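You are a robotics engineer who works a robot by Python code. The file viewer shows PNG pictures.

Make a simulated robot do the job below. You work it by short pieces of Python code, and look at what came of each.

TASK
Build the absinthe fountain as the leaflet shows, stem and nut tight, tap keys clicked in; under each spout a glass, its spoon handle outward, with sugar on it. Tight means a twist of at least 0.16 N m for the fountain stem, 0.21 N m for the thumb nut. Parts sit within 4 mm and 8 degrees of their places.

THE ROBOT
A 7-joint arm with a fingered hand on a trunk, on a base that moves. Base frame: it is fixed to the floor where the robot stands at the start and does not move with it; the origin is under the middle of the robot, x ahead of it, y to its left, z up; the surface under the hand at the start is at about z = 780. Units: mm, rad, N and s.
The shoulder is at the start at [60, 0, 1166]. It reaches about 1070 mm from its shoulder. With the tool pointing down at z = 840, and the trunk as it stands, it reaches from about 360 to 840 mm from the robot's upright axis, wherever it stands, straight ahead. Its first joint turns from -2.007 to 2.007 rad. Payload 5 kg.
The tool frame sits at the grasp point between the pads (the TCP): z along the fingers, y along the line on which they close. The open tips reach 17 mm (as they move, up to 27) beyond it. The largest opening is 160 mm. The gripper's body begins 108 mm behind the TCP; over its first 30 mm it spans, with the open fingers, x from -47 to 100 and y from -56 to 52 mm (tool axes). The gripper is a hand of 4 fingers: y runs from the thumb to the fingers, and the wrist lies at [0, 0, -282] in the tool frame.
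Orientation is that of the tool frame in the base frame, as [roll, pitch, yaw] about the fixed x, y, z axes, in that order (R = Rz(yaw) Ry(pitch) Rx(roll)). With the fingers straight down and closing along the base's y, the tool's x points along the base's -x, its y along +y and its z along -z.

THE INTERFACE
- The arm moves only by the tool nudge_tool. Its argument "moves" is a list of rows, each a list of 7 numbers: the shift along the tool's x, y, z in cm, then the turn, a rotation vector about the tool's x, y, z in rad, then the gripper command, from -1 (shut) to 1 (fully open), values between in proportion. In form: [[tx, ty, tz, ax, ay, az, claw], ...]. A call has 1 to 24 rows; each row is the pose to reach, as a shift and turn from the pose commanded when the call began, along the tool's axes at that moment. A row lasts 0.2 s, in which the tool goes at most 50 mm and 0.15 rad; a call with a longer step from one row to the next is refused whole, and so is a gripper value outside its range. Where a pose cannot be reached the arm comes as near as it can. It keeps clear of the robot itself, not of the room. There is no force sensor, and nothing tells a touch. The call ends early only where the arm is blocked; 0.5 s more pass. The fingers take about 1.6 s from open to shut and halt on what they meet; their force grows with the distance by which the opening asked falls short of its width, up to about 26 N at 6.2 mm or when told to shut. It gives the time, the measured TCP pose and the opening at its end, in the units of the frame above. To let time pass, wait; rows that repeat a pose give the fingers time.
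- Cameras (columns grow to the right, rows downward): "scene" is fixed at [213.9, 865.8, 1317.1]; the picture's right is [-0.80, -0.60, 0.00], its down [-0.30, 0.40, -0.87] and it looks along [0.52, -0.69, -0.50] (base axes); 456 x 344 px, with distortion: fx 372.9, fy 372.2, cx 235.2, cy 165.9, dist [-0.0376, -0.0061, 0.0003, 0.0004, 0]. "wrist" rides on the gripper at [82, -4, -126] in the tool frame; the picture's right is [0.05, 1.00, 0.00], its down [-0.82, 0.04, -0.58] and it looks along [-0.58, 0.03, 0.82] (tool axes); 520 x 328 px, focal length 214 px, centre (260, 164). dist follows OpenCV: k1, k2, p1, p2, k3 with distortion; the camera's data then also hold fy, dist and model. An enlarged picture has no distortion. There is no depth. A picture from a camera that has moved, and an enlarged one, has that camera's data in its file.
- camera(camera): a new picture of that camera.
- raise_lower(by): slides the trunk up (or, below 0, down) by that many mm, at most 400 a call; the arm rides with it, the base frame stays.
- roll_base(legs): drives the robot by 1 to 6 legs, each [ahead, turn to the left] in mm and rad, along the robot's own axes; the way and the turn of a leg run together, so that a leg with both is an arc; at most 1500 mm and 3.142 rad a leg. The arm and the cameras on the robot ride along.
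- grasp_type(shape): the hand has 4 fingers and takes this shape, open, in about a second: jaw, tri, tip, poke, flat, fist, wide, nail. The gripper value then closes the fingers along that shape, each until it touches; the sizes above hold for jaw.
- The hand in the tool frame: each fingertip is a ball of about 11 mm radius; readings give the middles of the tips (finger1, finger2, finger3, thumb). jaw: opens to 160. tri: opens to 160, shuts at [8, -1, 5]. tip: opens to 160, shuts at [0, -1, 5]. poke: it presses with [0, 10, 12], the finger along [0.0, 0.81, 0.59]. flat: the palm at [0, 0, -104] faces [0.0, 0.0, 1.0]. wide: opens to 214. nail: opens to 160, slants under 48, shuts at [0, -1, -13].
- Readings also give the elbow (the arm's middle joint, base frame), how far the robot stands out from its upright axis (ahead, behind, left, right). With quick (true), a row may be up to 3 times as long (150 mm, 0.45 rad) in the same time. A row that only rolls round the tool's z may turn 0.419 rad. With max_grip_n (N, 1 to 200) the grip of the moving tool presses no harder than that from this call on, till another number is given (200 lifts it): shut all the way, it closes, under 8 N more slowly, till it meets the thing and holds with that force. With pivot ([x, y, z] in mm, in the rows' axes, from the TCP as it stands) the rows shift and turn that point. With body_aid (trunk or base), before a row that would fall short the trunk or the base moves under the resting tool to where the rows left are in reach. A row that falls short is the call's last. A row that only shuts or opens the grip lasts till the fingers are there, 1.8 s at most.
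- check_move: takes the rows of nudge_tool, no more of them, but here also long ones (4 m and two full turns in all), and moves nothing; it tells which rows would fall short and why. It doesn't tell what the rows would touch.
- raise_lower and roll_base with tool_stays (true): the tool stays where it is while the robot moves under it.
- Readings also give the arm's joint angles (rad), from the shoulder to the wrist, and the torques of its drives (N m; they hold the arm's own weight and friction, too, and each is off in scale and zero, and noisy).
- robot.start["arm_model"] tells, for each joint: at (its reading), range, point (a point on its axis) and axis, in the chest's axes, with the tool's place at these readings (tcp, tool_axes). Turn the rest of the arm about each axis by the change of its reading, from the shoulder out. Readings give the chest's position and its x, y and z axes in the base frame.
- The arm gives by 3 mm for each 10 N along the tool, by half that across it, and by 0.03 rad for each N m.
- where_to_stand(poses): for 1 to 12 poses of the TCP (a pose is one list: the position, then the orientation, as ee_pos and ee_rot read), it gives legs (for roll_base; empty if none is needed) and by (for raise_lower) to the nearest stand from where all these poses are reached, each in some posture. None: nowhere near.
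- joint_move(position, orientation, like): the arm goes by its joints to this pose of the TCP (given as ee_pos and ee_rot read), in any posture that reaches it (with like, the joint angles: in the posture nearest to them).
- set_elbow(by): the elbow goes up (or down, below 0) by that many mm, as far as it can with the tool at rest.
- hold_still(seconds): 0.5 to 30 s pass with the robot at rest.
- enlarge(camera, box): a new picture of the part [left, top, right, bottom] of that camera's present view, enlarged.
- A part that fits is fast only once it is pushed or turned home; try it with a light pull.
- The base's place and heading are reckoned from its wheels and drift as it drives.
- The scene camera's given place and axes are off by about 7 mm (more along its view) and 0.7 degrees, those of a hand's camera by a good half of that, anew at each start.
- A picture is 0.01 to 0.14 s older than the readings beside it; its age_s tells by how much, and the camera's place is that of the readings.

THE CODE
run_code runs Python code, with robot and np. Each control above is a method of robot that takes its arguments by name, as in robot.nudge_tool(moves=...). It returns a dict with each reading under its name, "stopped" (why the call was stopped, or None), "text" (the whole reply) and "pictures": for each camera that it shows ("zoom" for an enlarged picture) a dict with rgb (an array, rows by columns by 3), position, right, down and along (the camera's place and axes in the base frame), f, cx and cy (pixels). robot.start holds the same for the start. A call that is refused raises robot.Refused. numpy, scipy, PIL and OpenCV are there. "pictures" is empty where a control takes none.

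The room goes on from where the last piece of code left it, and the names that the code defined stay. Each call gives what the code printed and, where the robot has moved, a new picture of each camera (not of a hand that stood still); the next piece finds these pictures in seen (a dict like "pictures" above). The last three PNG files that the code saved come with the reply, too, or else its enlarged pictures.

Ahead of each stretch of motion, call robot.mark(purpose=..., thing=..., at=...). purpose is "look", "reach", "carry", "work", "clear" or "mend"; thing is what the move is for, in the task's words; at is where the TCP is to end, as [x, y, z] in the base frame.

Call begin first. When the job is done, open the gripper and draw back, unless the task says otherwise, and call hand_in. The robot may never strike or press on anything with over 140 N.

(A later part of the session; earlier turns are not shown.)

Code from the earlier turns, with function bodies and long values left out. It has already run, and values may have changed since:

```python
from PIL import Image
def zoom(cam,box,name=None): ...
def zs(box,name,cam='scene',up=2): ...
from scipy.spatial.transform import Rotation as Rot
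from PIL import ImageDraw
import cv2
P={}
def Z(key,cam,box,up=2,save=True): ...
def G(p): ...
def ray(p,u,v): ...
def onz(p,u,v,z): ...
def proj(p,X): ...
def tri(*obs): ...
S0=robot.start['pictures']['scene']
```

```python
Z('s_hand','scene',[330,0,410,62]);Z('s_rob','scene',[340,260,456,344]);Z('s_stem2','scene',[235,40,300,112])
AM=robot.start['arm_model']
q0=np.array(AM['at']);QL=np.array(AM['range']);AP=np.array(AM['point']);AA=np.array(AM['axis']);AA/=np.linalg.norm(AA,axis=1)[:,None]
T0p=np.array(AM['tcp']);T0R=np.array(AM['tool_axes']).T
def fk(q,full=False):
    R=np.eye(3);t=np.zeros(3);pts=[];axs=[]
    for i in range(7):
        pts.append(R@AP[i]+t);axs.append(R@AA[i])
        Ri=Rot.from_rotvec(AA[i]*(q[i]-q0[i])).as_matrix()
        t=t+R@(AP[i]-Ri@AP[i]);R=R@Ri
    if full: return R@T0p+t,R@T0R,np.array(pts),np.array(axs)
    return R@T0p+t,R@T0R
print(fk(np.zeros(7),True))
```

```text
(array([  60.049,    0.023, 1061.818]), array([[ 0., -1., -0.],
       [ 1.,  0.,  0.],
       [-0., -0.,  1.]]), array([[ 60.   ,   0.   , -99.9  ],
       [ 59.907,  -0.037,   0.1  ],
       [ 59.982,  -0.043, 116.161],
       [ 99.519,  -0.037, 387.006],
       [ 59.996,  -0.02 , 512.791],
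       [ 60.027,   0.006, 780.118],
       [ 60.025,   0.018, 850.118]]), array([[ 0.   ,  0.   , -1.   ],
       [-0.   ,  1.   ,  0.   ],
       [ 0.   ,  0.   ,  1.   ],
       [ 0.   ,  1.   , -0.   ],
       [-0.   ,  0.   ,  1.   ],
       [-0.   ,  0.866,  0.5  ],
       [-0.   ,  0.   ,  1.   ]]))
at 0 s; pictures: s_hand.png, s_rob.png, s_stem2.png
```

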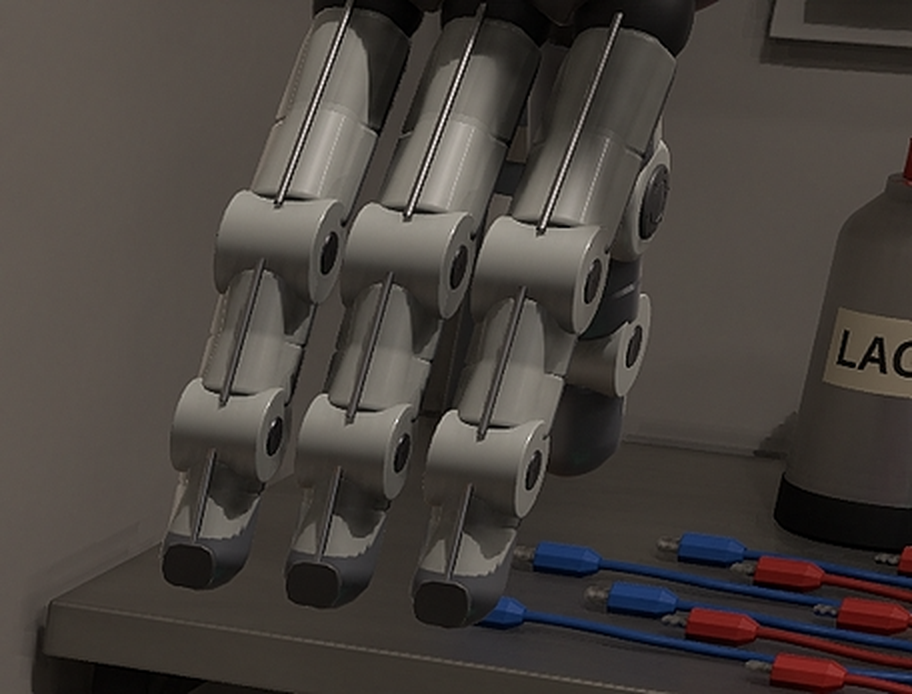

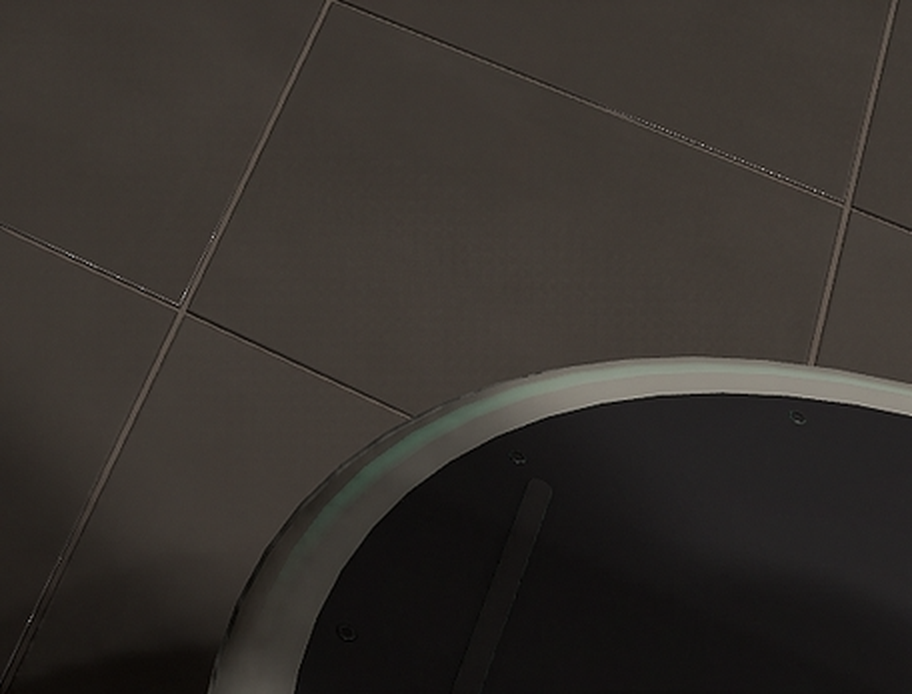

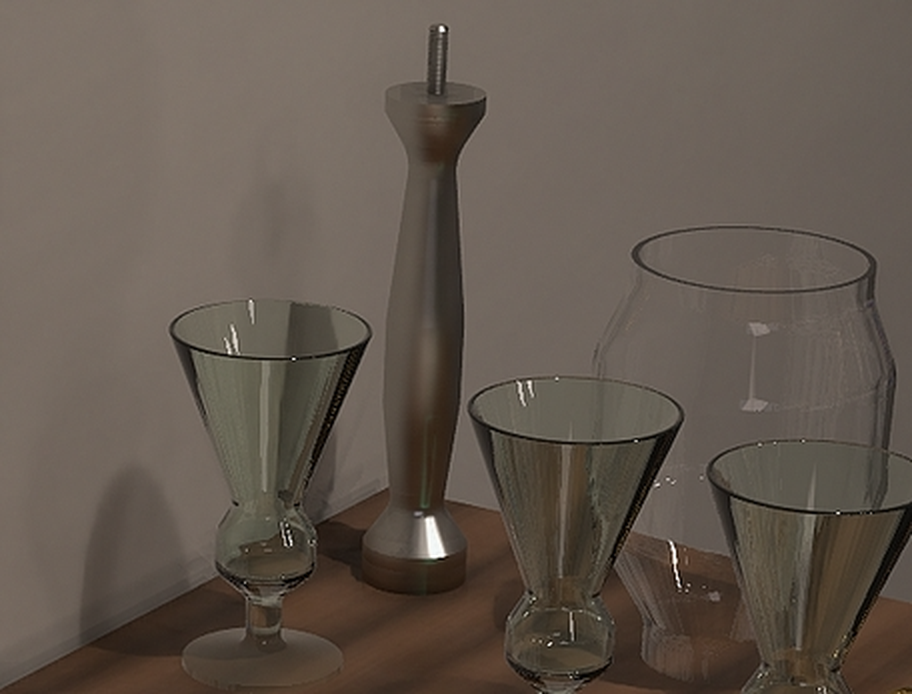

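```python
print('table back edge',[onz('w_all',*uv,780) for uv in [(420,461),(560,462),(700,463)]])
print('table front edge',[onz('w_all',*uv,780) for uv in [(232,120),(560,128),(1000,140)]])
print('legs',[onz('w_all',*uv,0) for uv in [(424,86),(818,98),(136,234)]])
print('wall/floor',[onz('w_all',*uv,0) for uv in [(20,237),(200,240),(20,255)]])
def prof(p,ax,pts):
    # pts: silhouette pixels; returns (radius, z) for a vertical axis at ax
    out=[]
    for u,v in pts:
        o,d=ray(p,u,v); t=((np.array(ax)-o[:2])@d[:2])/(d[:2]@d[:2]); X=o+t*d
        out.append((round(float(np.cross(d[:2]/np.linalg.norm(d[:2]),X[:2]-ax)),1),round(float(X[2]),1)))
    return out
c=onz('s_stem2',414,575,780);print(c)
print(prof('s_stem2',c[:2],[(439,25),(430,30),(448,30),(386,96),(487,98),(386,110),(486,112),(409,163),(458,165),(386,350),(465,350),(390,510),(444,510),(363,545),(467,547),(362,573),(466,576)]))
state={'r':robot.start}
def pose():
    r=state['r']; return np.array(r['ee_pos'],float),Rot.from_euler('xyz',r['ee_rot']).as_matrix()
def Rz(a): return Rot.from_euler('z',a).as_matrix()
def ori(az,tilt=0):
    # az (deg): compass of the tool's +x (camera side) when pointing down; tilt (deg): wrist leans toward az (+) or away (-)
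    R=np.array([[1,0,0],[0,-1,0],[0,0,-1.]])
    return Rz(np.radians(az))@Rot.from_euler('y',np.radians(tilt)).as_matrix()@R
print(ori(180),ori(180,30))
def rows_to(poses,g=1):
    p0,R0=pose(); rows=[]
    for i,(p,R) in enumerate(poses):
        gi=g[i] if hasattr(g,'__len__') else g
        rows.append([*(R0.T@(np.array(p)-p0)/10),*Rot.from_matrix(R0.T@R).as_rotvec(),gi])
    return np.array(rows).tolist()
def P6(p,R): return [*map(float,p),*map(float,Rot.from_matrix(R).as_euler('xyz'))]
print(robot.where_to_stand(poses=[P6([980,-372,960],ori(180)),P6([700,0,1010],ori(180))])['text'])
print(robot.where_to_stand(poses=[P6([980,-372,960],ori(180)),P6([700,0,1010],ori(180)),P6([578,-122,940],ori(225)),P6([578,122,940],ori(135)),P6([590,565,805],ori(180)),P6([590,195,815],ori(90))])['text'])
```

```text
table back edge [array([1030.959, -336.829,  780.   ]), array([1021.709, -109.935,  780.   ]), array([1012.422,  117.881,  780.   ])]
table front edge [array([ 533.935, -470.873,  780.   ]), array([ 524.877, -162.409,  780.   ]), array([513.54 , 261.822, 780.   ])]
legs [array([ 582.669, -438.552,    0.   ]), array([557.751, 556.338,  -0.   ]), array([ 1021.663, -1340.62 ,     0.   ])]
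wall/floor [array([ 1049.858, -1697.646,     0.   ]), array([ 1031.454, -1154.406,     0.   ]), array([ 1111.695, -1735.047,     0.   ])]
[1003.567 -387.626  780.   ]
[(-1.3, 1012.3), (2.2, 1010.3), (-5.0, 1010.4), (19.0, 984.0), (-22.0, 983.9), (18.9, 978.4), (-21.8, 978.3), (8.7, 957.2), (-11.4, 956.8), (15.5, 879.1), (-17.7, 879.9), (11.4, 809.1), (-11.8, 809.8), (22.6, 793.1), (-22.4, 793.5), (22.7, 780.4), (-22.6, 780.3)]
[[-1.  0.  0.]
 [ 0.  1.  0.]
 [ 0.  0. -1.]] [[-0.866  0.     0.5  ]
 [ 0.     1.    -0.   ]
 [-0.5    0.    -0.866]]
legs: [[0.0, -0.197], [382.4, 0.0], [0.0, 0.197]]
by: 0.0
legs: [[0.0, -0.244], [309.2, 0.0], [0.0, 0.244]]
by: -200.0
at 0 s; pictures: scene, wrist
```

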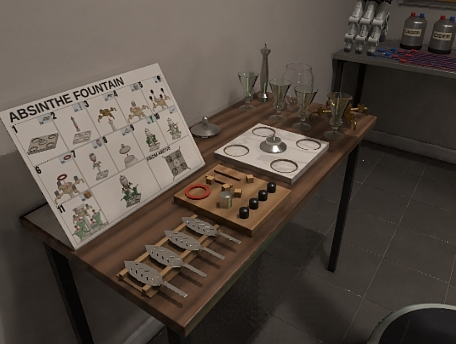

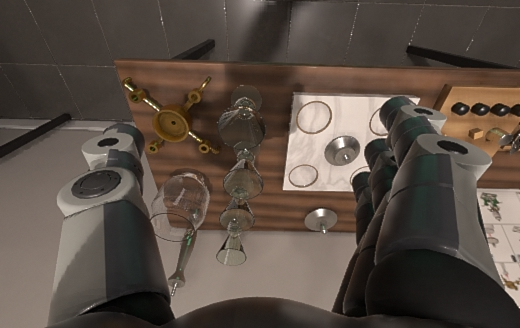

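```python
Z('w_wall','wrist',[0,85,140,175]);Z('s_wall','scene',[0,200,190,344])
for bx,by in [(230,-80),(260,-60),(290,-60)]:
  print('== base',bx,by)
  for n,p,R in [('stem',[980,-372,960],ori(180)),('stem up',[980,-372,1060],ori(180)),('spoonFR',[578,-122,940],ori(225)),('key',[590,195,815],ori(180)),('sp4',[590,565,805],ori(180))]:
    r=robot.check_move(moves=rows_to([(np.array(p)-[bx,by,0],R)]))
    print(n,r['text'][:400].replace('\n',' | '))
```

```text
== base 230 -80
stem every row is in reach | fingertips at the last pose, as now bent (base frame): [[720.0, -202.0, 953.0], [750.0, -202.0, 953.0], [780.0, -202.0, 953.0], [750.0, -384.0, 957.0]]
stem up every row is in reach | fingertips at the last pose, as now bent (base frame): [[720.0, -202.0, 1053.0], [750.0, -202.0, 1053.0], [780.0, -202.0, 1053.0], [750.0, -384.0, 1057.0]]
spoonFR every row is in reach | fingertips at the last pose, as now bent (base frame): [[263.0, 0.0, 933.0], [284.0, 21.0, 933.0], [306.0, 43.0, 933.0], [413.0, -107.0, 936.0]]
key every row is in reach | fingertips at the last pose, as now bent (base frame): [[330.0, 365.0, 808.0], [360.0, 365.0, 808.0], [390.0, 365.0, 808.0], [360.0, 183.0, 811.0]]
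sp4 every row is in reach | fingertips at the last pose, as now bent (base frame): [[330.0, 735.0, 798.0], [360.0, 735.0, 798.0], [390.0, 735.0, 798.0], [360.0, 553.0, 801.0]]
== base 260 -60
stem every row is in reach | fingertips at the last pose, as now bent (base frame): [[690.0, -222.0, 953.0], [720.0, -222.0, 953.0], [750.0, -222.0, 953.0], [720.0, -404.0, 957.0]]
stem up every row is in reach | fingertips at the last pose, as now bent (base frame): [[690.0, -222.0, 1053.0], [720.0, -222.0, 1053.0], [750.0, -222.0, 1053.0], [720.0, -404.0, 1057.0]]
spoonFR would fall short: row 1 (row 1: joint 4 at its end (1 is at the shoulder); short by 27.0 mm and 0.07 rad; the last pose is in reach with the trunk moved by -100.0 mm; with body_aid the robot looks for a place from which the rows are in reach) | fingertips at the last pose, as now bent (base frame): [[233.0, -20.0, 933.0], [254.0, 1.0, 933.0], [276.0, 23.0, 933.0], [383.0, -127.0, 936.0]]
key every row is in reach | fingertips at the last pose, as now bent (base frame): [[300.0, 345.0, 808.0], [330.0, 345.0, 808.0], [360.0, 345.0, 808.0], [330.0, 163.0, 811.0]]
sp4 every row is in reach | fingertips at the last pose, as now bent (base frame): [[300.0, 715.0, 798.0], [330.0, 715.0, 798.0], [360.0, 715.0, 798.0], [330.0, 533.0, 801.0]]
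== base 290 -60
stem every row is in reach | fingertips at the last pose, as now bent (base frame): [[660.0, -222.0, 953.0], [690.0, -222.0, 953.0], [720.0, -222.0, 953.0], [690.0, -404.0, 957.0]]
stem up every row is in reach | fingertips at the last pose, as now bent (base frame): [[660.0, -222.0, 1053.0], [690.0, -222.0, 1053.0], [720.0, -222.0, 1053.0], [690.0, -404.0, 1057.0]]
spoonFR would fall short: row 1 (row 1: joint 4 at its end (1 is at the shoulder); short by 57.0 mm and 0.14 rad; the last pose is in reach with the trunk moved by -150.0 mm; with body_aid the robot looks for a place from which the rows are in reach) | fingertips at the last pose, as now bent (base frame): [[203.0, -20.0, 933.0], [224.0, 2.0, 933.0], [246.0, 23.0, 933.0], [353.0, -127.0, 936.0]]
key every row is in reach | fingertips at the last pose, as now bent (base frame): [[270.0, 345.0, 808.0], [300.0, 345.0, 808.0], [330.0, 345.0, 808.0], [300.0, 163.0, 811.0]]
sp4 every row is in reach | fingertips at the last pose, as now bent (base frame): [[270.0, 715.0, 798.0], [300.0, 715.0, 798.0], [330.0, 715.0, 798.0], [300.0, 533.0, 801.0]]
at 0 s; pictures: scene, wrist, w_wall.png, s_wall.png
```

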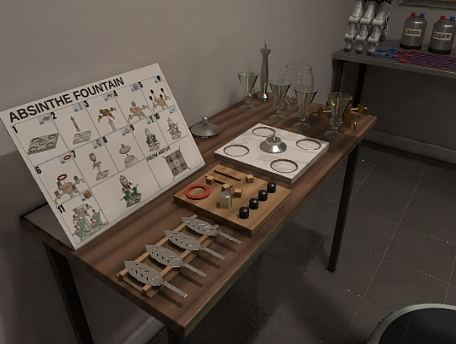

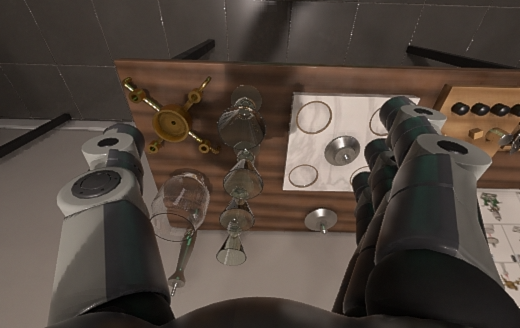

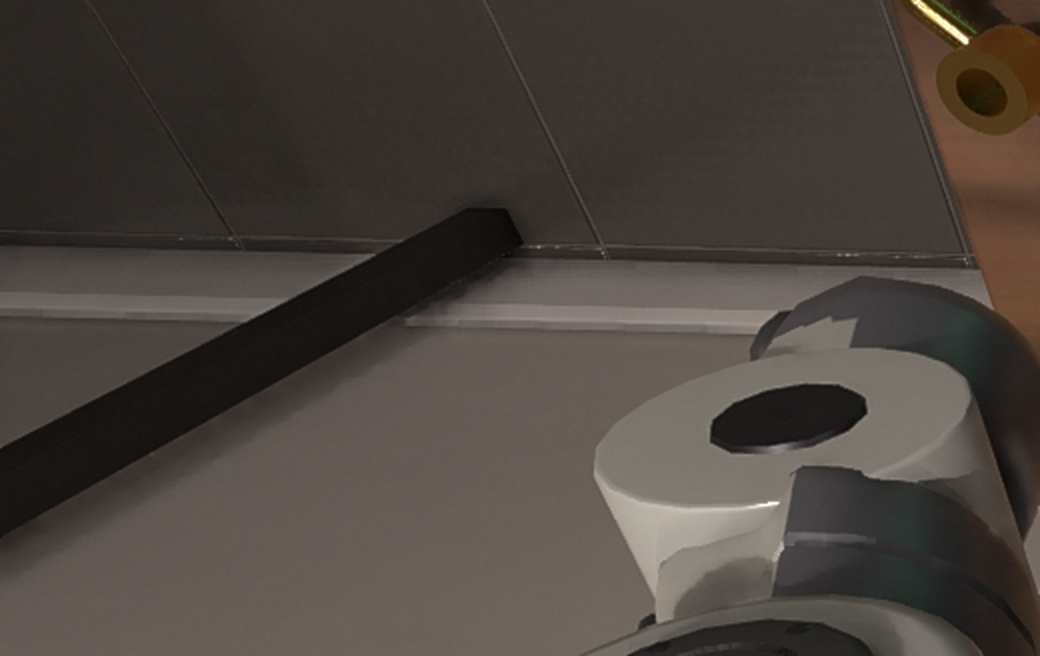

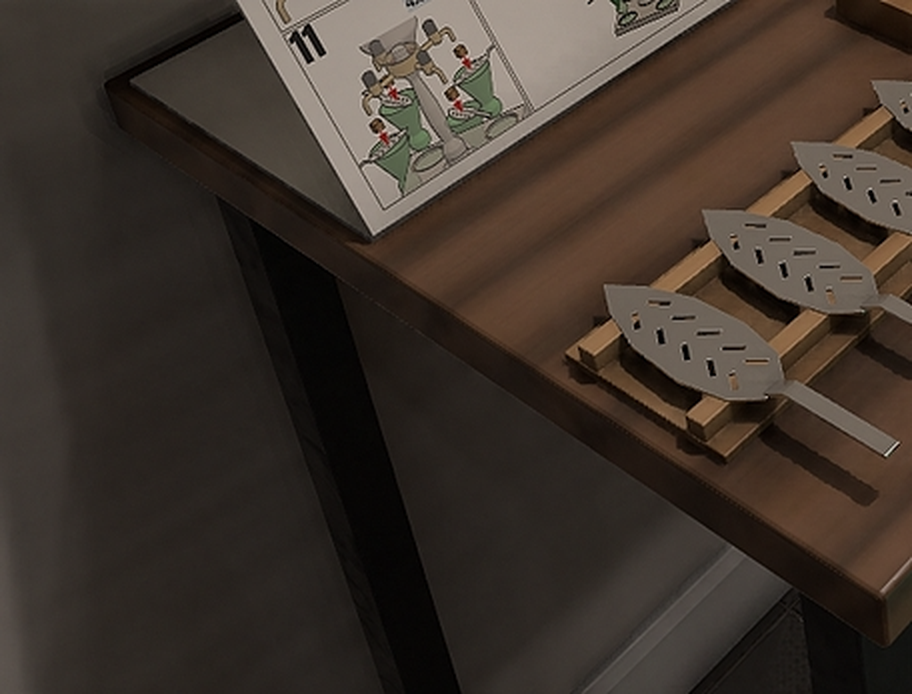

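```python
print([onz('w_wall',*uv,0) for uv in [(10,245),(300,252),(620,260),(960,268)]])
print([onz('w_wall',*uv,100) for uv in [(10,316),(260,321),(720,333)]])
print([onz('s_wall',*uv,0) for uv in [(690,690),(795,595)]])
print([onz('s_wall',*uv,100) for uv in [(572,685),(732,552)]])
print('tile',[onz('w_wall',*uv,0) for uv in [(487,2),(606,255)]])
print([onz('s_wall',*uv,780) for uv in [(103,85),(235,8)]])
# base outline
for z in (250,350,450): print(z,[onz('s_rob',*uv,z)[:2].round() for uv in [(212,680),(260,570),(400,425),(550,372),(700,358),(900,375)]])
```

```text
[array([ 1054.52 , -1750.287,     0.   ]), array([ 1048.399, -1511.645,     0.   ]), array([ 1041.86 , -1246.898,     0.   ]), array([1034.406, -963.642,    0.   ])]
[array([ 1066.575, -1662.253,   100.   ]), array([ 1060.816, -1467.576,   100.   ]), array([ 1052.664, -1108.267,   100.   ])]
[array([1025.652,  371.886,   -0.   ]), array([1021.27 ,  257.522,    0.   ])]
[array([1039.364,  460.418,  100.   ]), array([1030.84 ,  306.326,  100.   ])]
tile [array([  831.575, -1259.317,     0.   ]), array([ 1037.871, -1256.732,     0.   ])]
[array([1031.223,  620.148,  780.   ]), array([1041.133,  545.507,  780.   ])]
250 [array([310.,  46.]), array([312., -16.]), array([ 286., -126.]), array([ 240., -196.]), array([ 187., -246.]), array([ 111., -290.])]
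350 [array([301., 123.]), array([303.,  66.]), array([279., -33.]), array([237., -97.]), array([ 189., -142.]), array([ 121., -182.])]
450 [array([292., 200.]), array([293., 149.]), array([273.,  60.]), array([235.,   3.]), array([192., -37.]), array([131., -74.])]
at 0 s; pictures: none, as the robot has not moved
```

```python
LOG=[]
def upd(r,show=True):
    state['r']=r; LOG.append({k:v for k,v in r.items() if k not in('pictures',)})
    if show:
        p,R=pose()
        print('t',r['time_s'],'stop',r['stopped'],'pos',p,'rot',r['ee_rot'],'w',r['width'],'\n q',r['joint angles'],'tq',r['joint torques'],'\n tips',r['fingertips'],'elbow',r['elbow'],'chest',r['chest position'],'base',r['robot x, y, heading'],'out',r['stands out'])
    return r
Z('w0_L','wrist',[110,50,290,165],save=False);Z('w0_R','wrist',[280,80,460,195],save=False)
robot.mark(purpose='reach',thing='fountain stem',at=[759,-200,1093])
r=upd(robot.roll_base(legs=[[230,0]]))
print(r['text'])
```

```text
t 1.8 stop None pos [ 762.  -201.7 1094.3] rot [3.141, 0.0, 3.14] w 159.9 
 q [0.382, 0.281, -0.026, 1.784, -0.346, 1.269, -2.334] tq [-0.01, -18.81, 0.6, -11.73, 0.24, -0.2, 0.11] 
 tips [[30.3, 89.8, 6.3], [-0.1, 90.0, 6.3], [-30.1, 89.6, 7.1], [0.1, -92.0, 4.3]] elbow [426.3, -56.8, 1526.0] chest [231.2, -1.2, 1166.2] base [233.7, 1.4, 0.004] out [595.0, 302.0, 345.0, 345.0]
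time_s: 1.8
ee_pos: [762.0, -201.7, 1094.3]
ee_rot: [3.141, 0.0, 3.14]
width: 159.9
shape: jaw
fingertips: [[30.3, 89.8, 6.3], [-0.1, 90.0, 6.3], [-30.1, 89.6, 7.1], [0.1, -92.0, 4.3]]
joint angles: [0.382, 0.281, -0.026, 1.784, -0.346, 1.269, -2.334]
joint torques: [-0.01, -18.81, 0.6, -11.73, 0.24, -0.2, 0.11]
elbow: [426.3, -56.8, 1526.0]
trunk travel left (down, up): [-775.0, 215.0]
robot x, y, heading: [233.7, 1.4, 0.004]
stands out: [595.0, 302.0, 345.0, 345.0]
chest position: [231.2, -1.2, 1166.2]
chest axes: [[1.0, -0.0008, 0.001], [0.0008, 1.0, 0.0], [-0.001, 0.0, 1.0]]
at 2 s; pictures: scene, wrist, 054_zoom.png, 055_zoom.png
```

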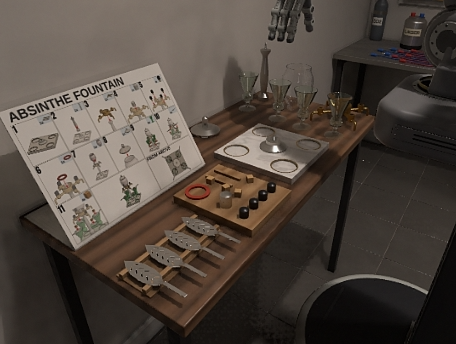

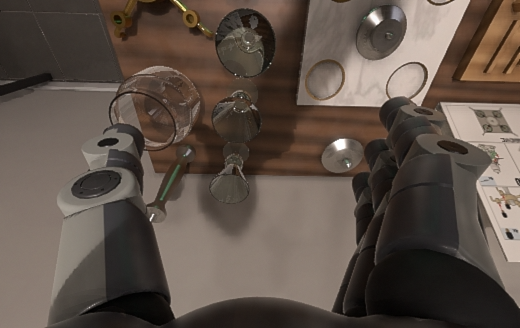

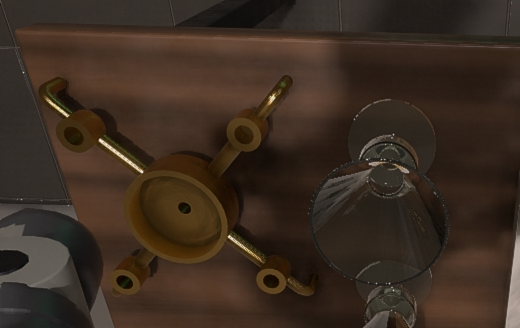

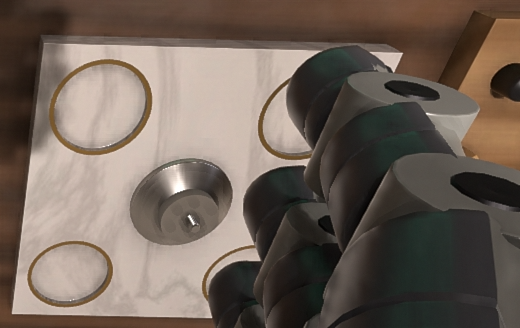

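```python
Z('w1_base','wrist',[290,0,470,115]);Z('w1_L','wrist',[100,0,290,120]);Z('w1_stem','wrist',[120,125,290,232])
```

```text
at 2 s; pictures: w1_base.png, w1_L.png, w1_stem.png
```

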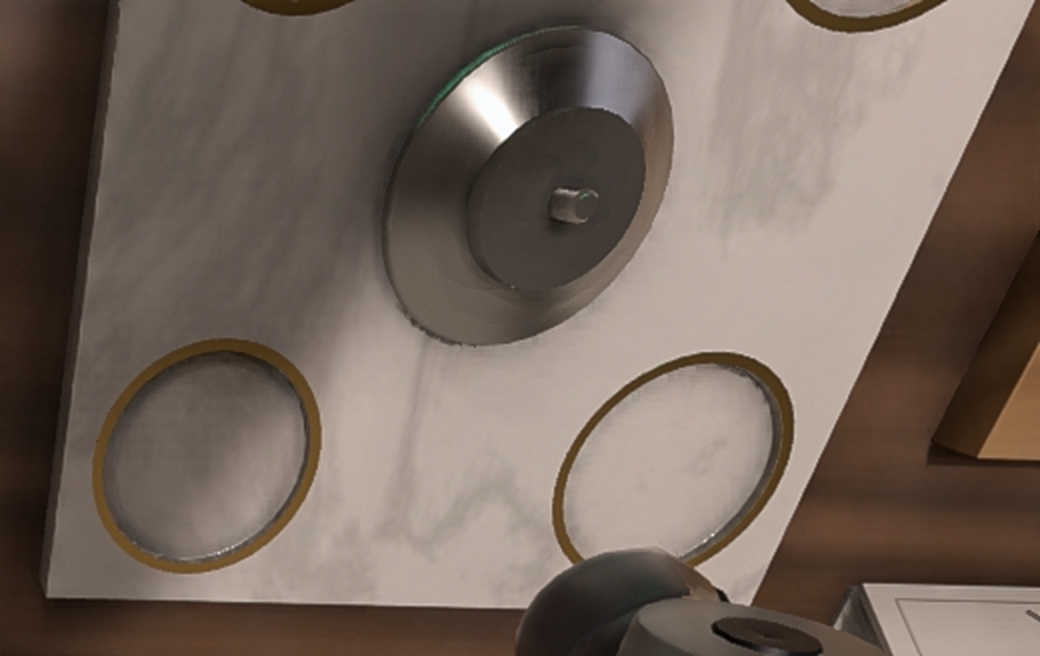

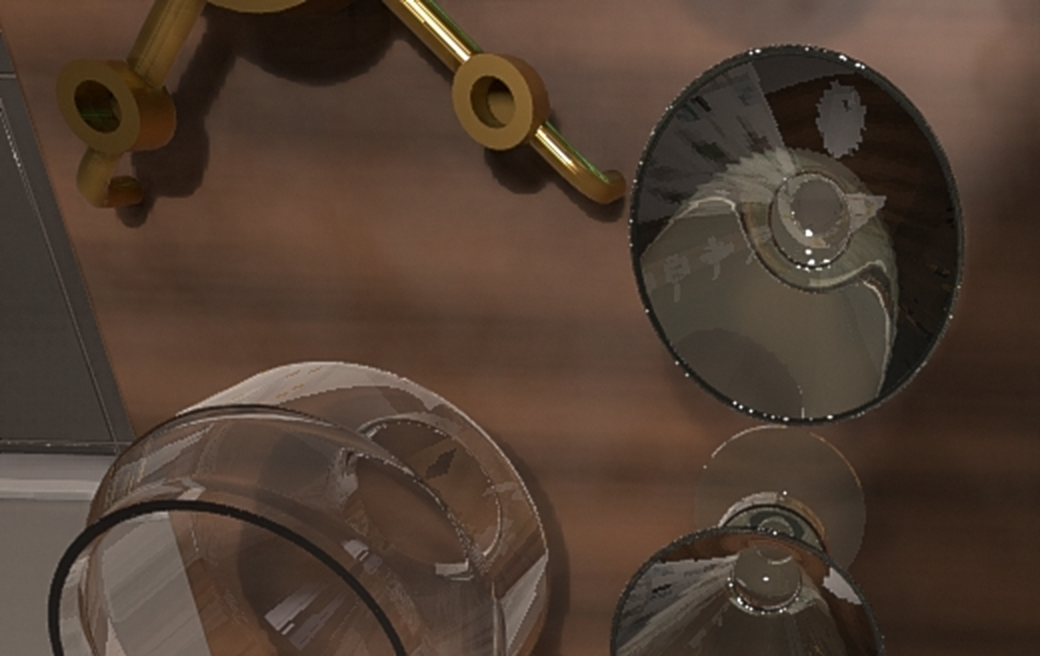

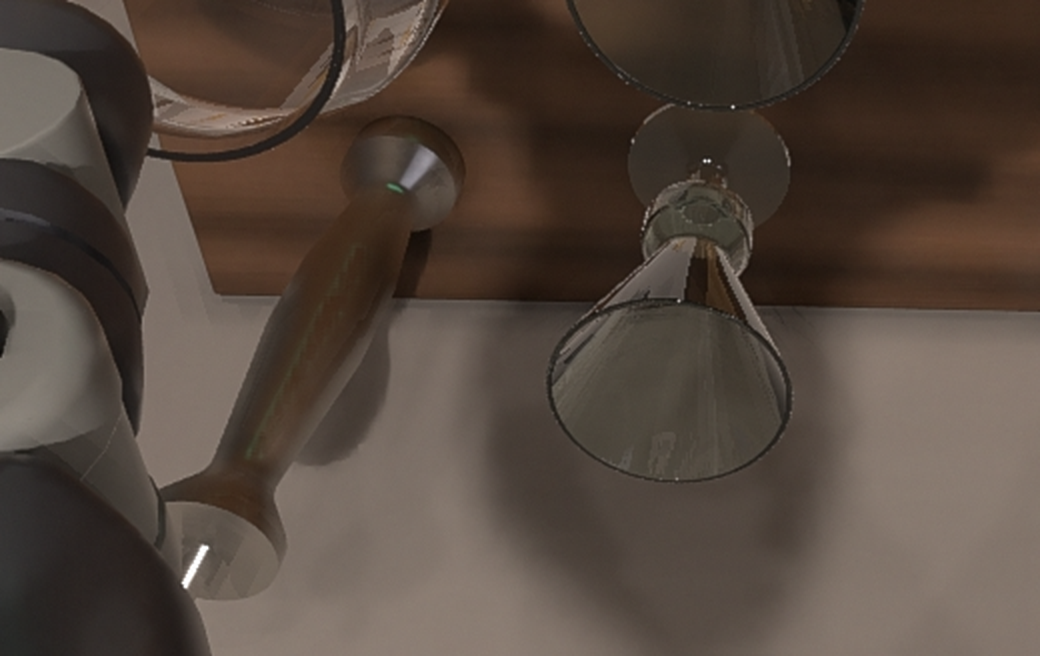

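```python
from scipy.optimize import least_squares
from scipy.ndimage import map_coordinates, gaussian_filter
for k,p in P.items():
    p['cam']='scene' if k.startswith('s') else 'wrist'
    p['view']=0 if not k.startswith('w1') else 1
    p['nom']=(np.array(p['position'],float),np.stack([p['right'],p['down'],p['along']],1))
VIEW={'n':1,'last':None}
CAL={'wrist':np.zeros(6),'scene':np.zeros(6),'e0':np.zeros(3),'views':{}}
def campose(p,C=None):
    C=C or CAL
    t,R=p['nom']; U,_,Vt=np.linalg.svd(R); R=U@Vt
    c=C[p['cam']]
    t=t+R@c[:3]; R=R@Rot.from_rotvec(c[3:]).as_matrix()
    if p['cam']=='wrist':
        v=C['views'].get(p['view'])
        if v is not None: t=t+v[:3]; R=Rot.from_rotvec(v[3:]).as_matrix()@R
        if p['view']==0:
            e=C['e0']; t=Rz(e[2])@t+[e[0],e[1],0]; R=Rz(e[2])@R
    return t,R
def applycal():
    for k,p in P.items():
        t,R=campose(p); p['position']=t; p['right'],p['down'],p['along']=R.T
def Z(key,cam,box,up=2,save=True):
    p=dict(zoom(cam,box))
    im=Image.fromarray(p['rgb']); im=im.resize((im.width*up,im.height*up),Image.LANCZOS)
    p['rgb']=np.array(im); p['f']*=up; p['cx']=(p['cx']+.5)*up-.5; p['cy']=(p['cy']+.5)*up-.5
    p['cam']=cam; p['view']=len(LOG); p['pose']=pose(); p['tips']=np.array(state['r']['fingertips'])
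    p['nom']=(np.array(p['position'],float),np.stack([p['right'],p['down'],p['along']],1))
    t,R=campose(p); p['position']=t; p['right'],p['down'],p['along']=R.T
    P[key]=p
    if save: im.save(key+'.png')
    return p
PT={};CI={};OP=[];OC=[]
def circ(c,n=72):
    a=np.linspace(0,2*np.pi,n,endpoint=False); return np.stack([c[0]+c[3]*np.cos(a),c[1]+c[3]*np.sin(a),np.full(n,c[2])],1)
def rays(p,uv,t=None,R=None):
    if t is None: t=p['position']; R=np.stack([p['right'],p['down'],p['along']],1)
    uv=np.atleast_2d(uv); d=np.stack([(uv[:,0]-p['cx'])/p['f'],(uv[:,1]-p['cy'])/p['f'],np.ones(len(uv))],1)@R.T
    return t,d
def prj(p,X,t,R):
    Y=(X-t)@R; return np.stack([p['cx']+p['f']*Y[...,0]/Y[...,2],p['cy']+p['f']*Y[...,1]/Y[...,2]],-1)
def cres(p,uv,c,t=None,R=None):
    if t is None: t=p['position']; R=np.stack([p['right'],p['down'],p['along']],1)
    o,d=rays(p,uv,t,R); X=o+d*((c[2]-o[2])/d[:,2])[:,None]
    a=np.arctan2(X[:,1]-c[1],X[:,0]-c[0])
    f=lambda a: prj(p,np.stack([c[0]+c[3]*np.cos(a),c[1]+c[3]*np.sin(a),np.full(len(a),c[2])],1),t,R)
    A=f(a);T=f(a+1e-3)-A;T/=np.linalg.norm(T,axis=1)[:,None]
    e=uv-A; return e[:,0]*T[:,1]-e[:,1]*T[:,0]
def fitc(key,uv,z,r=None):
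    p=G(key);uv=np.array(uv,float);o,d=rays(p,uv);X=o+d*((z-o[2])/d[:,2])[:,None]
    A=np.c_[2*X[:,:2],np.ones(len(X))];s=np.linalg.lstsq(A,(X[:,:2]**2).sum(1),rcond=None)[0]
    c=np.array([s[0],s[1],np.sqrt(s[2]+s[0]**2+s[1]**2)])
    if r is None: s=least_squares(lambda c:cres(p,uv,[c[0],c[1],z,c[2]]),c,loss='soft_l1').x; return np.array([s[0],s[1],z,s[2]])
    s=least_squares(lambda c:cres(p,uv,[c[0],c[1],c[2],r]),[c[0],c[1],z],loss='soft_l1').x; return np.array([*s,r])
def snap(key,uv,z,mode='edge',w=4,n=60,arc=None):
    # refine a hand-marked horizontal circle on the picture's edges; mode: edge / dark (thin dark line) / gold (gold band)
    p=G(key); c=fitc(key,uv,z) if len(np.shape(uv))==2 else np.array(uv,float)
    im=gaussian_filter(p['rgb'].astype(float),(1,1,0)); H,W=im.shape[:2]
    for it in range(2):
        E=proj(p,circ(c,n)); T=np.roll(E,-1,0)-np.roll(E,1,0); T/=np.linalg.norm(T,axis=1)[:,None]; N=np.c_[T[:,1],-T[:,0]]
        s=np.arange(-w,w+.01,.25); pts=[]
        for e,nn in zip(E,N):
            if not(w+2<e[0]<W-w-2 and w+2<e[1]<H-w-2): continue
            if arc is not None and not arc(*e): continue
            Q=e+s[:,None]*nn; v=np.stack([map_coordinates(im[...,k],[Q[:,1],Q[:,0]],order=1) for k in range(3)],1)
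            if mode=='edge': g=np.linalg.norm(np.gradient(v,axis=0),axis=1)
            elif mode=='dark': g=-v.sum(1)
            elif mode=='gold': g=(v[:,0]-v[:,2])/(v.sum(1)+1)
            g=gaussian_filter(g,3); i=g.argmax()
            if 0<i<len(s)-1:
                if mode=='gold':
                    ww=np.clip(g-(g.max()*.6+g.min()*.4),0,None); pts.append(e+nn*(ww@s)/ww.sum())
                else: pts.append(Q[i])
        pts=np.array(pts); c=fitc(key,pts,z); rr=cres(p,pts,c); pts=pts[np.abs(rr)<max(1.0,2*np.median(np.abs(rr)))]; c=fitc(key,pts,z)
    return pts,c
def addc(name,key,uv,z,mode='edge',w=4,arc=None):
    if mode=='raw': pts=np.array(uv,float);c=fitc(key,pts,z)
    else: pts,c=snap(key,uv,z,mode,w,arc=arc)
    OC[:]=[o for o in OC if o[:2]!=(name,key)]; OC.append((name,key,pts)); CI.setdefault(name,c)
    print(name,key,c,len(pts),'rms %.2f'%np.std(cres(G(key),pts,c)))
def addp(name,key,u,v,z=800):
    OP[:]=[o for o in OP if o[:2]!=(name,key)]; OP.append((name,key,np.array([u,v],float))); PT.setdefault(name,onz(key,u,v,z))
EXTRA=[]
def BA(show=True):
    pn=list(PT);cn=list(CI);vs=sorted({P[o[1]]['view'] for o in OP+OC if P[o[1]]['cam']=='wrist'})
    x0=np.r_[CAL['wrist'],CAL['scene'],CAL['e0'],np.ravel([CAL['views'].get(v,np.zeros(6)) for v in vs]),np.ravel([PT[n] for n in pn]),np.ravel([CI[n] for n in cn])]
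    def un(x):
        C={'wrist':x[:6],'scene':x[6:12],'e0':x[12:15],'views':{v:x[15+6*i:21+6*i] for i,v in enumerate(vs)}};k=15+6*len(vs)
        pt={n:x[k+3*i:k+3*i+3] for i,n in enumerate(pn)};k+=3*len(pn)
        return C,pt,{n:x[k+4*i:k+4*i+4] for i,n in enumerate(cn)}
    def res(x,rep=False):
        C,pt,ci=un(x);cp={};cpk={}
        for k in {o[1] for o in OP+OC}:
            id_=(P[k]['cam'],P[k]['view'] if P[k]['cam']=='wrist' else 0)
            if id_ not in cp: cp[id_]=campose(P[k],C)
            cpk[k]=cp[id_]
        r=[C['wrist']/[3,3,3,.006,.006,.006],C['scene']/[7,7,10,.012,.012,.012],C['e0']/[2,2,.003]]+[C['views'][v]/[.4,.4,.4,.0008,.0008,.0008] for v in vs]
        for n,k,uv in OP:
            e=prj(P[k],pt[n],*cpk[k])-uv;r.append(e/1.5)
            if rep and np.linalg.norm(e)>2.5: print('  pt',n,k,e)
        for n,k,uv in OC:
            e=cres(P[k],uv,ci[n],*cpk[k]);r.append(e/max(1.,np.sqrt(len(e)/8)))
            if rep and np.sqrt((e**2).mean())>1.2: print('  ci',n,k,np.sqrt((e**2).mean()).round(2))
        for n in pn: r.append((pt[n][2:]-PT[n][2])/100)
        for n in cn: r.append((ci[n][2:3]-CI[n][2])/100)
        for f in EXTRA: r.append(np.atleast_1d(f(C,pt,ci)))
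        return np.concatenate(r)
    s=least_squares(res,x0,x_scale='jac',loss='soft_l1',f_scale=2,max_nfev=30)
    C,pt,ci=un(s.x);res(s.x,show);CAL.update(C);PT.update(pt);CI.update(ci);applycal()
    sd=np.sqrt(np.diag(np.linalg.pinv(s.jac.T@s.jac)))
    print('cost',round(s.cost,1),'wrist',C['wrist'][:3],C['wrist'][3:]*1e3,'sd',sd[:3],sd[3:6]*1e3,'\nscene',C['scene'][:3],C['scene'][3:]*1e3,'e0',C['e0'])
    if show:
        for n in pn: print(n,pt[n].round(1))
        for n in cn: print(n,ci[n].round(1))
addp('cFR','s_base',868,273);addp('cFR','w_base',334,42)
addp('cBR','s_base',357,134);addp('cBR','w_base',289,444);addp('cBR','w1_base',48,597)
addp('cFL','s_base',594,537);addp('cFL','w_base',869,56)
addp('cBL','s_base',27,347)
addp('stud','s_base',464,222,840);addp('stud','w_base',561,316);addp('stud','w1_base',585,206)
addp('lidtip','s_lid',305,172,836);addp('lidtip','w_base',463,621)
addp('stemtip','s_stem2',439,27,1005);addp('stemtip','w_stem',320,634)
addc('rFR','s_base',[(628,283),(700,249),(807,293),(735,327)],800,'gold',7)
addc('rFL','s_base',[(442,440),(530,396),(637,450),(545,493)],800,'gold',7)
addc('rBL','s_base',[(101,330),(190,290),(284,332),(192,373)],800,'gold',7)
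addc('rBR','s_base',[(309,193),(385,161),(474,197),(395,229)],800,'gold',7)
addc('rFR','w_base',[(348,145),(430,69),(494,128),(410,205)],800,'gold',7)
addc('rBR','w_base',[(316,392),(382,339),(436,380),(368,431)],800,'gold',7)
addc('rBR','w1_base',[(98,470),(225,344),(315,430),(187,568)],800,'gold',10)
addc('rBL','w1_base',[(558,505),(715,357),(788,425),(610,405),(740,530)],800,'gold',10,arc=lambda u,v:v<540)
addc('g1','w_man',[(645,365),(780,252),(907,372),(780,489)],915,'dark',5)
addc('g1','s_man',[(338,243),(450,210),(569,257),(460,287)],915,'dark',4)
addc('g2','s_stem',[(586,374),(665,353),(748,385),(670,405)],915,'dark',4)
addc('g2','w_stem',[(558,108),(645,41),(745,115),(660,182)],915,'dark',4)
addc('g2','w1_L',[(632,225),(785,47),(961,245),(805,422)],915,'dark',5)
addc('g3','s_stem2',[(470,405),(575,377),(683,412),(578,442)],915,'dark',4)
addc('g3','w_stem',[(542,277),(620,227),(705,283),(630,335)],915,'dark',4)
addc('g4','s_stem2',[(170,328),(270,299),(371,330),(272,358)],915,'dark',4)
addc('g4','w_stem',[(528,452),(597,416),(666,457),(597,494)],915,'dark',4)
addc('g4','w1_stem',[(549,382),(670,300),(791,398),(675,480)],915,'dark',4)
addc('jar','s_stem2',[(634,254),(750,227),(875,264),(760,290)],938,'dark',4)
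addc('jar','w_stem',[(220,275),(310,250),(424,333),(345,381),(250,353)],938,'dark',4,arc=lambda u,v:u>240)
addc('jar','w1_L',[(55,615),(165,505),(300,545),(395,645),(90,530)],938,'dark',7)
addp('sk_a','w_man',569,484,830);addp('sk_a','s_man',274,352);addp('sk_a','w1_L',492,102)
addp('sk_b','w_man',289,486,830);addp('sk_b','w1_L',98,106)
addp('sk_c','w_man',516,203,830);addp('sk_c','s_man',563,413)
addp('sk_d','w_man',190,205,830);addp('sk_d','s_man',647,323)
BA()
```

```text
rFR s_base [646.476 -91.192 800.     36.626] 60 rms 0.30
rFL s_base [639.911  68.541 800.     36.642] 60 rms 0.31
rBL s_base [800.989  73.082 800.     36.715] 60 rms 0.33
rBR s_base [807.585 -86.968 800.     36.668] 60 rms 0.32
rFR w_base [621.969 -82.19  800.     35.528] 60 rms 0.16
rBR w_base [777.513 -78.253 800.     35.395] 60 rms 0.18
rBR w1_base [777.678 -79.335 800.     35.552] 59 rms 0.27
rBL w1_base [773.209  76.337 800.     35.577] 42 rms 0.15
g1 w_man [ 598.271 -224.999  915.      37.59 ] 28 rms 0.78
g1 s_man [ 625.034 -245.745  915.      39.975] 39 rms 0.72
g2 s_stem [ 745.778 -242.161  915.      39.159] 45 rms 0.47
g2 w_stem [ 713.299 -222.228  915.      37.725] 44 rms 0.48
g2 w1_L [ 714.089 -223.736  915.      37.094] 27 rms 0.52
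g3 s_stem2 [ 853.583 -256.303  915.      39.449] 51 rms 0.60
g3 w_stem [ 815.742 -235.081  915.      37.841] 43 rms 0.68
g4 s_stem2 [1002.979 -273.584  915.      39.418] 40 rms 0.57
g4 w_stem [ 957.714 -250.697  915.      37.655] 44 rms 0.46
g4 w1_stem [ 958.258 -251.396  915.      37.657] 45 rms 0.51
jar s_stem2 [ 860.646 -402.838  938.      46.79 ] 59 rms 0.58
jar w_stem [ 818.62  -366.456  938.      44.93 ] 46 rms 0.39
jar w1_L [ 817.108 -367.649  938.      44.99 ] 22 rms 1.22
  pt lidtip w_base [0.093 5.558]
  ci g1 s_man 1.86
  ci jar w1_L 1.23
cost 53.8 wrist [ 0.465  0.665 -0.756] [-0.841  2.758  2.322] sd [2.939 2.859 2.884] [1.891 3.143 3.541] 
scene [1.954 3.838 9.59 ] [-5.236 14.35   2.715] e0 [-1.095 -1.035  0.   ]
cFR [ 576.6 -130.   799.4]
cBR [ 826.5 -122.4  800. ]
cFL [569.5 122.  800.4]
cBL [818.2 129.9 800. ]
stud [698.   -0.7 838.2]
lidtip [951.7   6.4 837.7]
stemtip [ 964.1 -370.5 1004.8]
sk_a [ 692.1 -311.8  826.8]
sk_b [ 698.8 -422.5  825.7]
sk_c [ 580.7 -318.   827.4]
sk_d [ 587.8 -428.9  826.3]
rFR [622.2 -80.6 799.5  35.7]
rFL [617.9  75.9 800.   35.7]
rBL [774.1  79.8 800.   35.8]
rBR [778.5 -76.7 799.5  35.7]
g1 [ 598.1 -224.6  914.4   38. ]
g2 [ 714.4 -221.9  913.9   37.7]
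g3 [ 817.7 -234.8  913.9   38.1]
g4 [ 960.2 -250.2  914.1   37.9]
jar [ 817.  -365.7  939.3   44.9]
at 2 s; pictures: none, as the robot has not moved
```

```python
from scipy.spatial.transform import Slerp
state['g']=1.0
def gw(w): return float(np.clip(2*w/160-1,-1,1))
def path(wps,v=42,wv=0.135,blend=40,acc=2.0,start=None):
    # wps: (p,R,width or None); returns poses and grip values, one per row
    p0,R0=start or pose(); W=[(p0,Rot.from_matrix(R0),state['g'])]
    for w in wps:
        g=W[-1][2] if len(w)<3 or w[2] is None else gw(w[2])
        W.append((np.array(w[0],float),W[-1][1] if w[1] is None else Rot.from_matrix(w[1]),g))
    def lerp(a,b,t): return (a[0]+(b[0]-a[0])*t,a[1]*Rot.from_rotvec((a[1].inv()*b[1]).as_rotvec()*t),a[2]+(b[2]-a[2])*t)
    D=[W[0]];cur=W[0]
    for i in range(1,len(W)):
        if i<len(W)-1 and blend>0:
            l1=np.linalg.norm(W[i][0]-W[i-1][0])+1e-6;l2=np.linalg.norm(W[i+1][0]-W[i][0])+1e-6
            a=lerp(W[i],W[i-1],min(.5,blend/l1));b=lerp(W[i],W[i+1],min(.5,blend/l2))
            D+=[lerp(cur,a,t) for t in np.linspace(0,1,20)[1:]]
            D+=[lerp(lerp(a,W[i],t),lerp(W[i],b,t),t) for t in np.linspace(0,1,14)[1:]];cur=b
        else: D+=[lerp(cur,W[i],t) for t in np.linspace(0,1,20)[1:]];cur=W[i]
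    s=np.r_[0,np.cumsum([max(np.linalg.norm(b[0]-a[0])/v,(a[1].inv()*b[1]).magnitude()/wv,abs(b[2]-a[2])/.25,1e-7) for a,b in zip(D,D[1:])])]
    L=s[-1];n=max(1,int(np.ceil(L+ (acc if L>acc else L)-1e-6)))
    t=(np.arange(n)+.5);vel=np.minimum(1,np.minimum(t,n-t)/acc);ss=np.cumsum(vel)/vel.sum()*L
    out=[]
    for x in ss:
        j=min(np.searchsorted(s,x),len(s)-1);j=max(j,1);q=lerp(D[j-1],D[j],np.clip((x-s[j-1])/(s[j]-s[j-1]),0,1));out.append(q)
    return [(q[0],q[1].as_matrix()) for q in out],[float(np.clip(q[2],-1,1)) for q in out]
def run(ps,gs,show=True,check=True,**kw):
    k=int(np.ceil(len(ps)/24));m=int(np.ceil(len(ps)/k))
    for i in range(0,len(ps),m):
        rows=rows_to(ps[i:i+m],gs[i:i+m])
        if check:
            c=robot.check_move(moves=rows)['text']
            if not c.startswith('every row'): raise RuntimeError(c)
        r=upd(robot.nudge_tool(moves=rows,**kw),show and i+m>=len(ps)); state['g']=gs[i:i+m][-1]
        if r['stopped']: print('STOPPED',r['stopped'],r['text']); break
    return r
def go(wps,v=42,wv=0.135,blend=40,acc=2.0,**kw):
    ps,gs=path(wps,v,wv,blend,acc); return run(ps,gs,**kw)
def grip(w,n=1,**kw):
    g=gw(w); r=upd(robot.nudge_tool(moves=[[0,0,0,0,0,0,g]]*n,**kw)); state['g']=g; return r
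R=ori(180,7); pg=np.array([964,-370.5,975.])
pre=pg-R[:,2]*72
robot.mark(purpose='reach',thing='fountain stem',at=pre.tolist())
go([([915,-360,1075],R,80),(pre,R,72)])
Z('w2_stem','wrist',[175,65,345,172]);Z('s2_stem','scene',[228,5,304,75])
```

```text
t 4.0 stop None pos [ 956.2 -371.3 1045.2] rot [3.141, 0.119, 3.139] w 73.4 
 q [0.52, 0.946, -0.024, 0.815, -0.36, 1.524, -2.569] tq [0.74, -32.03, -0.26, -12.55, 0.2, -0.1, 0.09] 
 tips [[30.4, 46.3, 5.8], [0.4, 45.2, 6.4], [-30.7, 45.5, 6.6], [0.1, -51.2, 4.4]] elbow [580.1, -168.1, 1357.8] chest [232.8, -0.7, 1166.2] base [233.6, 1.4, 0.004] out [767.0, 302.0, 345.0, 462.0]
at 4 s; pictures: scene, wrist, w2_stem.png, s2_stem.png
```

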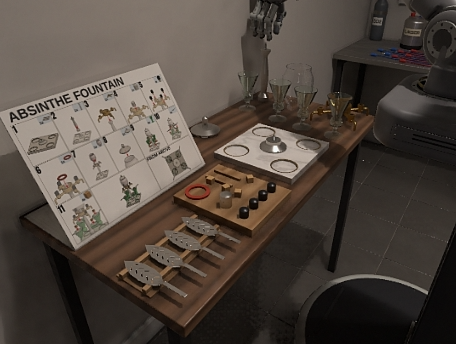

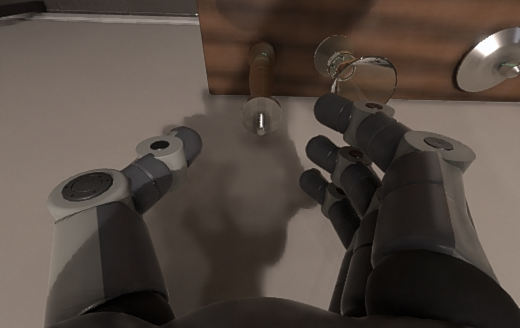

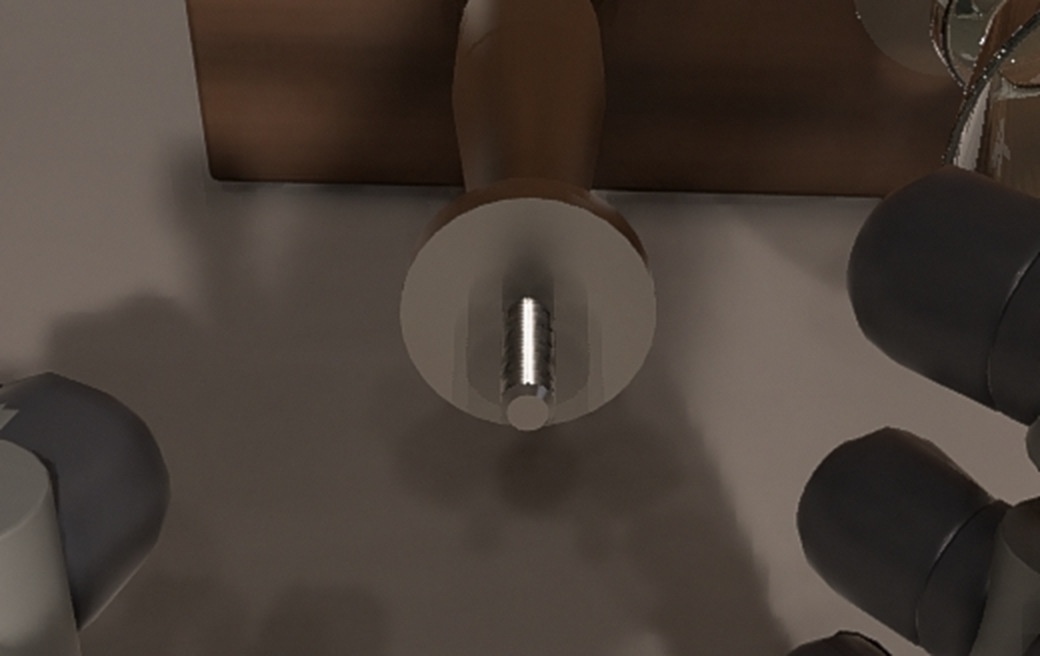

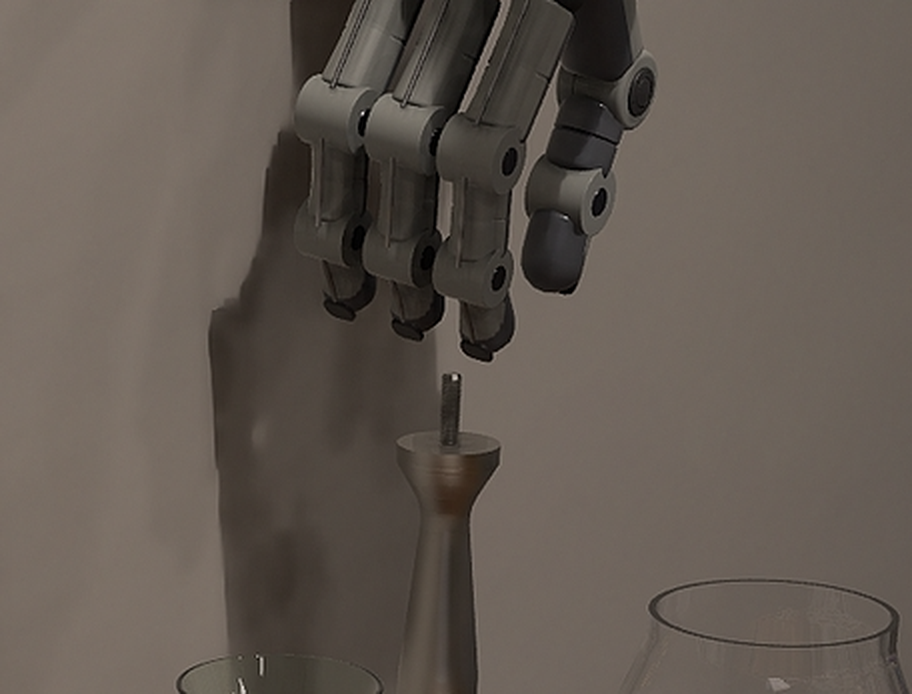

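```python
def ball_sil(p,c,r,n=48):
    p=G(p);d=np.array(c)-p['position'];L=np.linalg.norm(d);d/=L
    a=np.cross(d,[.3,.5,.8]);a/=np.linalg.norm(a);b=np.cross(d,a);t=np.linspace(0,2*np.pi,n,endpoint=False)
    return c-d*r*r/L+r*np.sqrt(1-r*r/L/L)*(np.cos(t)[:,None]*a+np.sin(t)[:,None]*b)
def ov(key,circles=(),pts=(),tips=False,lines=(),name=None,gain=1.0):
    p=G(key);im=Image.fromarray(np.clip(p['rgb']*float(gain),0,255).astype(np.uint8));d=ImageDraw.Draw(im)
    def dots(X,col):
        for u,v in proj(p,X): d.ellipse([u-1,v-1,u+1,v+1],fill=col)
    for c in circles: dots(circ(c,48),(0,255,0))
    for X in pts:
        u,v=proj(p,X);d.line([u-6,v,u+6,v],fill=(255,0,0));d.line([u,v-6,u,v+6],fill=(255,0,0))
    for a,b in lines: d.line([*proj(p,a),*proj(p,b)],fill=(255,255,0))
    if tips:
        t,R=p['pose']
        for f in p['tips']: dots(ball_sil(p,t+R@f,11),(0,255,255))
    im.save((name or key)+'.png')
addc('stemtop','w2_stem',[(400,315),(530,197),(656,310),(450,405),(610,402)],978,'edge',4,arc=lambda u,v:abs(u-528)>35 or v<300)
addc('stemtop','s2_stem',[(397,443),(425,434),(475,434),(501,446),(450,456)],978,'raw')
addp('stemtip','w2_stem',528,412);addp('stemtip','s2_stem',452,375)
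addp('tcBR','w2_stem',211,179,780);addp('tcBR','w1_stem',216,294)
Z('w2_R','wrist',[320,15,520,140],save=False)
BA(False);print(CI['stemtop'],PT['stemtip'],PT['tcBR'])
Z('w2_tips','wrist',[160,85,370,217],save=False);ov('w2_tips',tips=True,circles=[CI['stemtop']],gain=1.8);ov('s2_stem',tips=True,gain=1.6);ov('w2_R',circles=[CI['g4']],pts=[PT['lidtip']])
```

```text
stemtop w2_stem [ 964.468 -368.256  978.      20.199] 53 rms 0.25
stemtop s2_stem [ 966.179 -373.885  978.      20.134] 5 rms 0.48
cost 56.4 wrist [ 0.853  0.637 -1.072] [-1.488  3.838  0.844] sd [2.934 2.785 2.836] [1.742 2.513 2.458] 
scene [ 4.39   3.172 11.564] [-4.646 12.78   1.922] e0 [-0.431 -1.491  0.   ]
[ 962.954 -367.869  980.56    19.944] [ 962.957 -367.974 1006.38 ] [1033.99  -459.367  780.884]
at 4 s; pictures: w2_tips.png, s2_stem.png, w2_R.png
```

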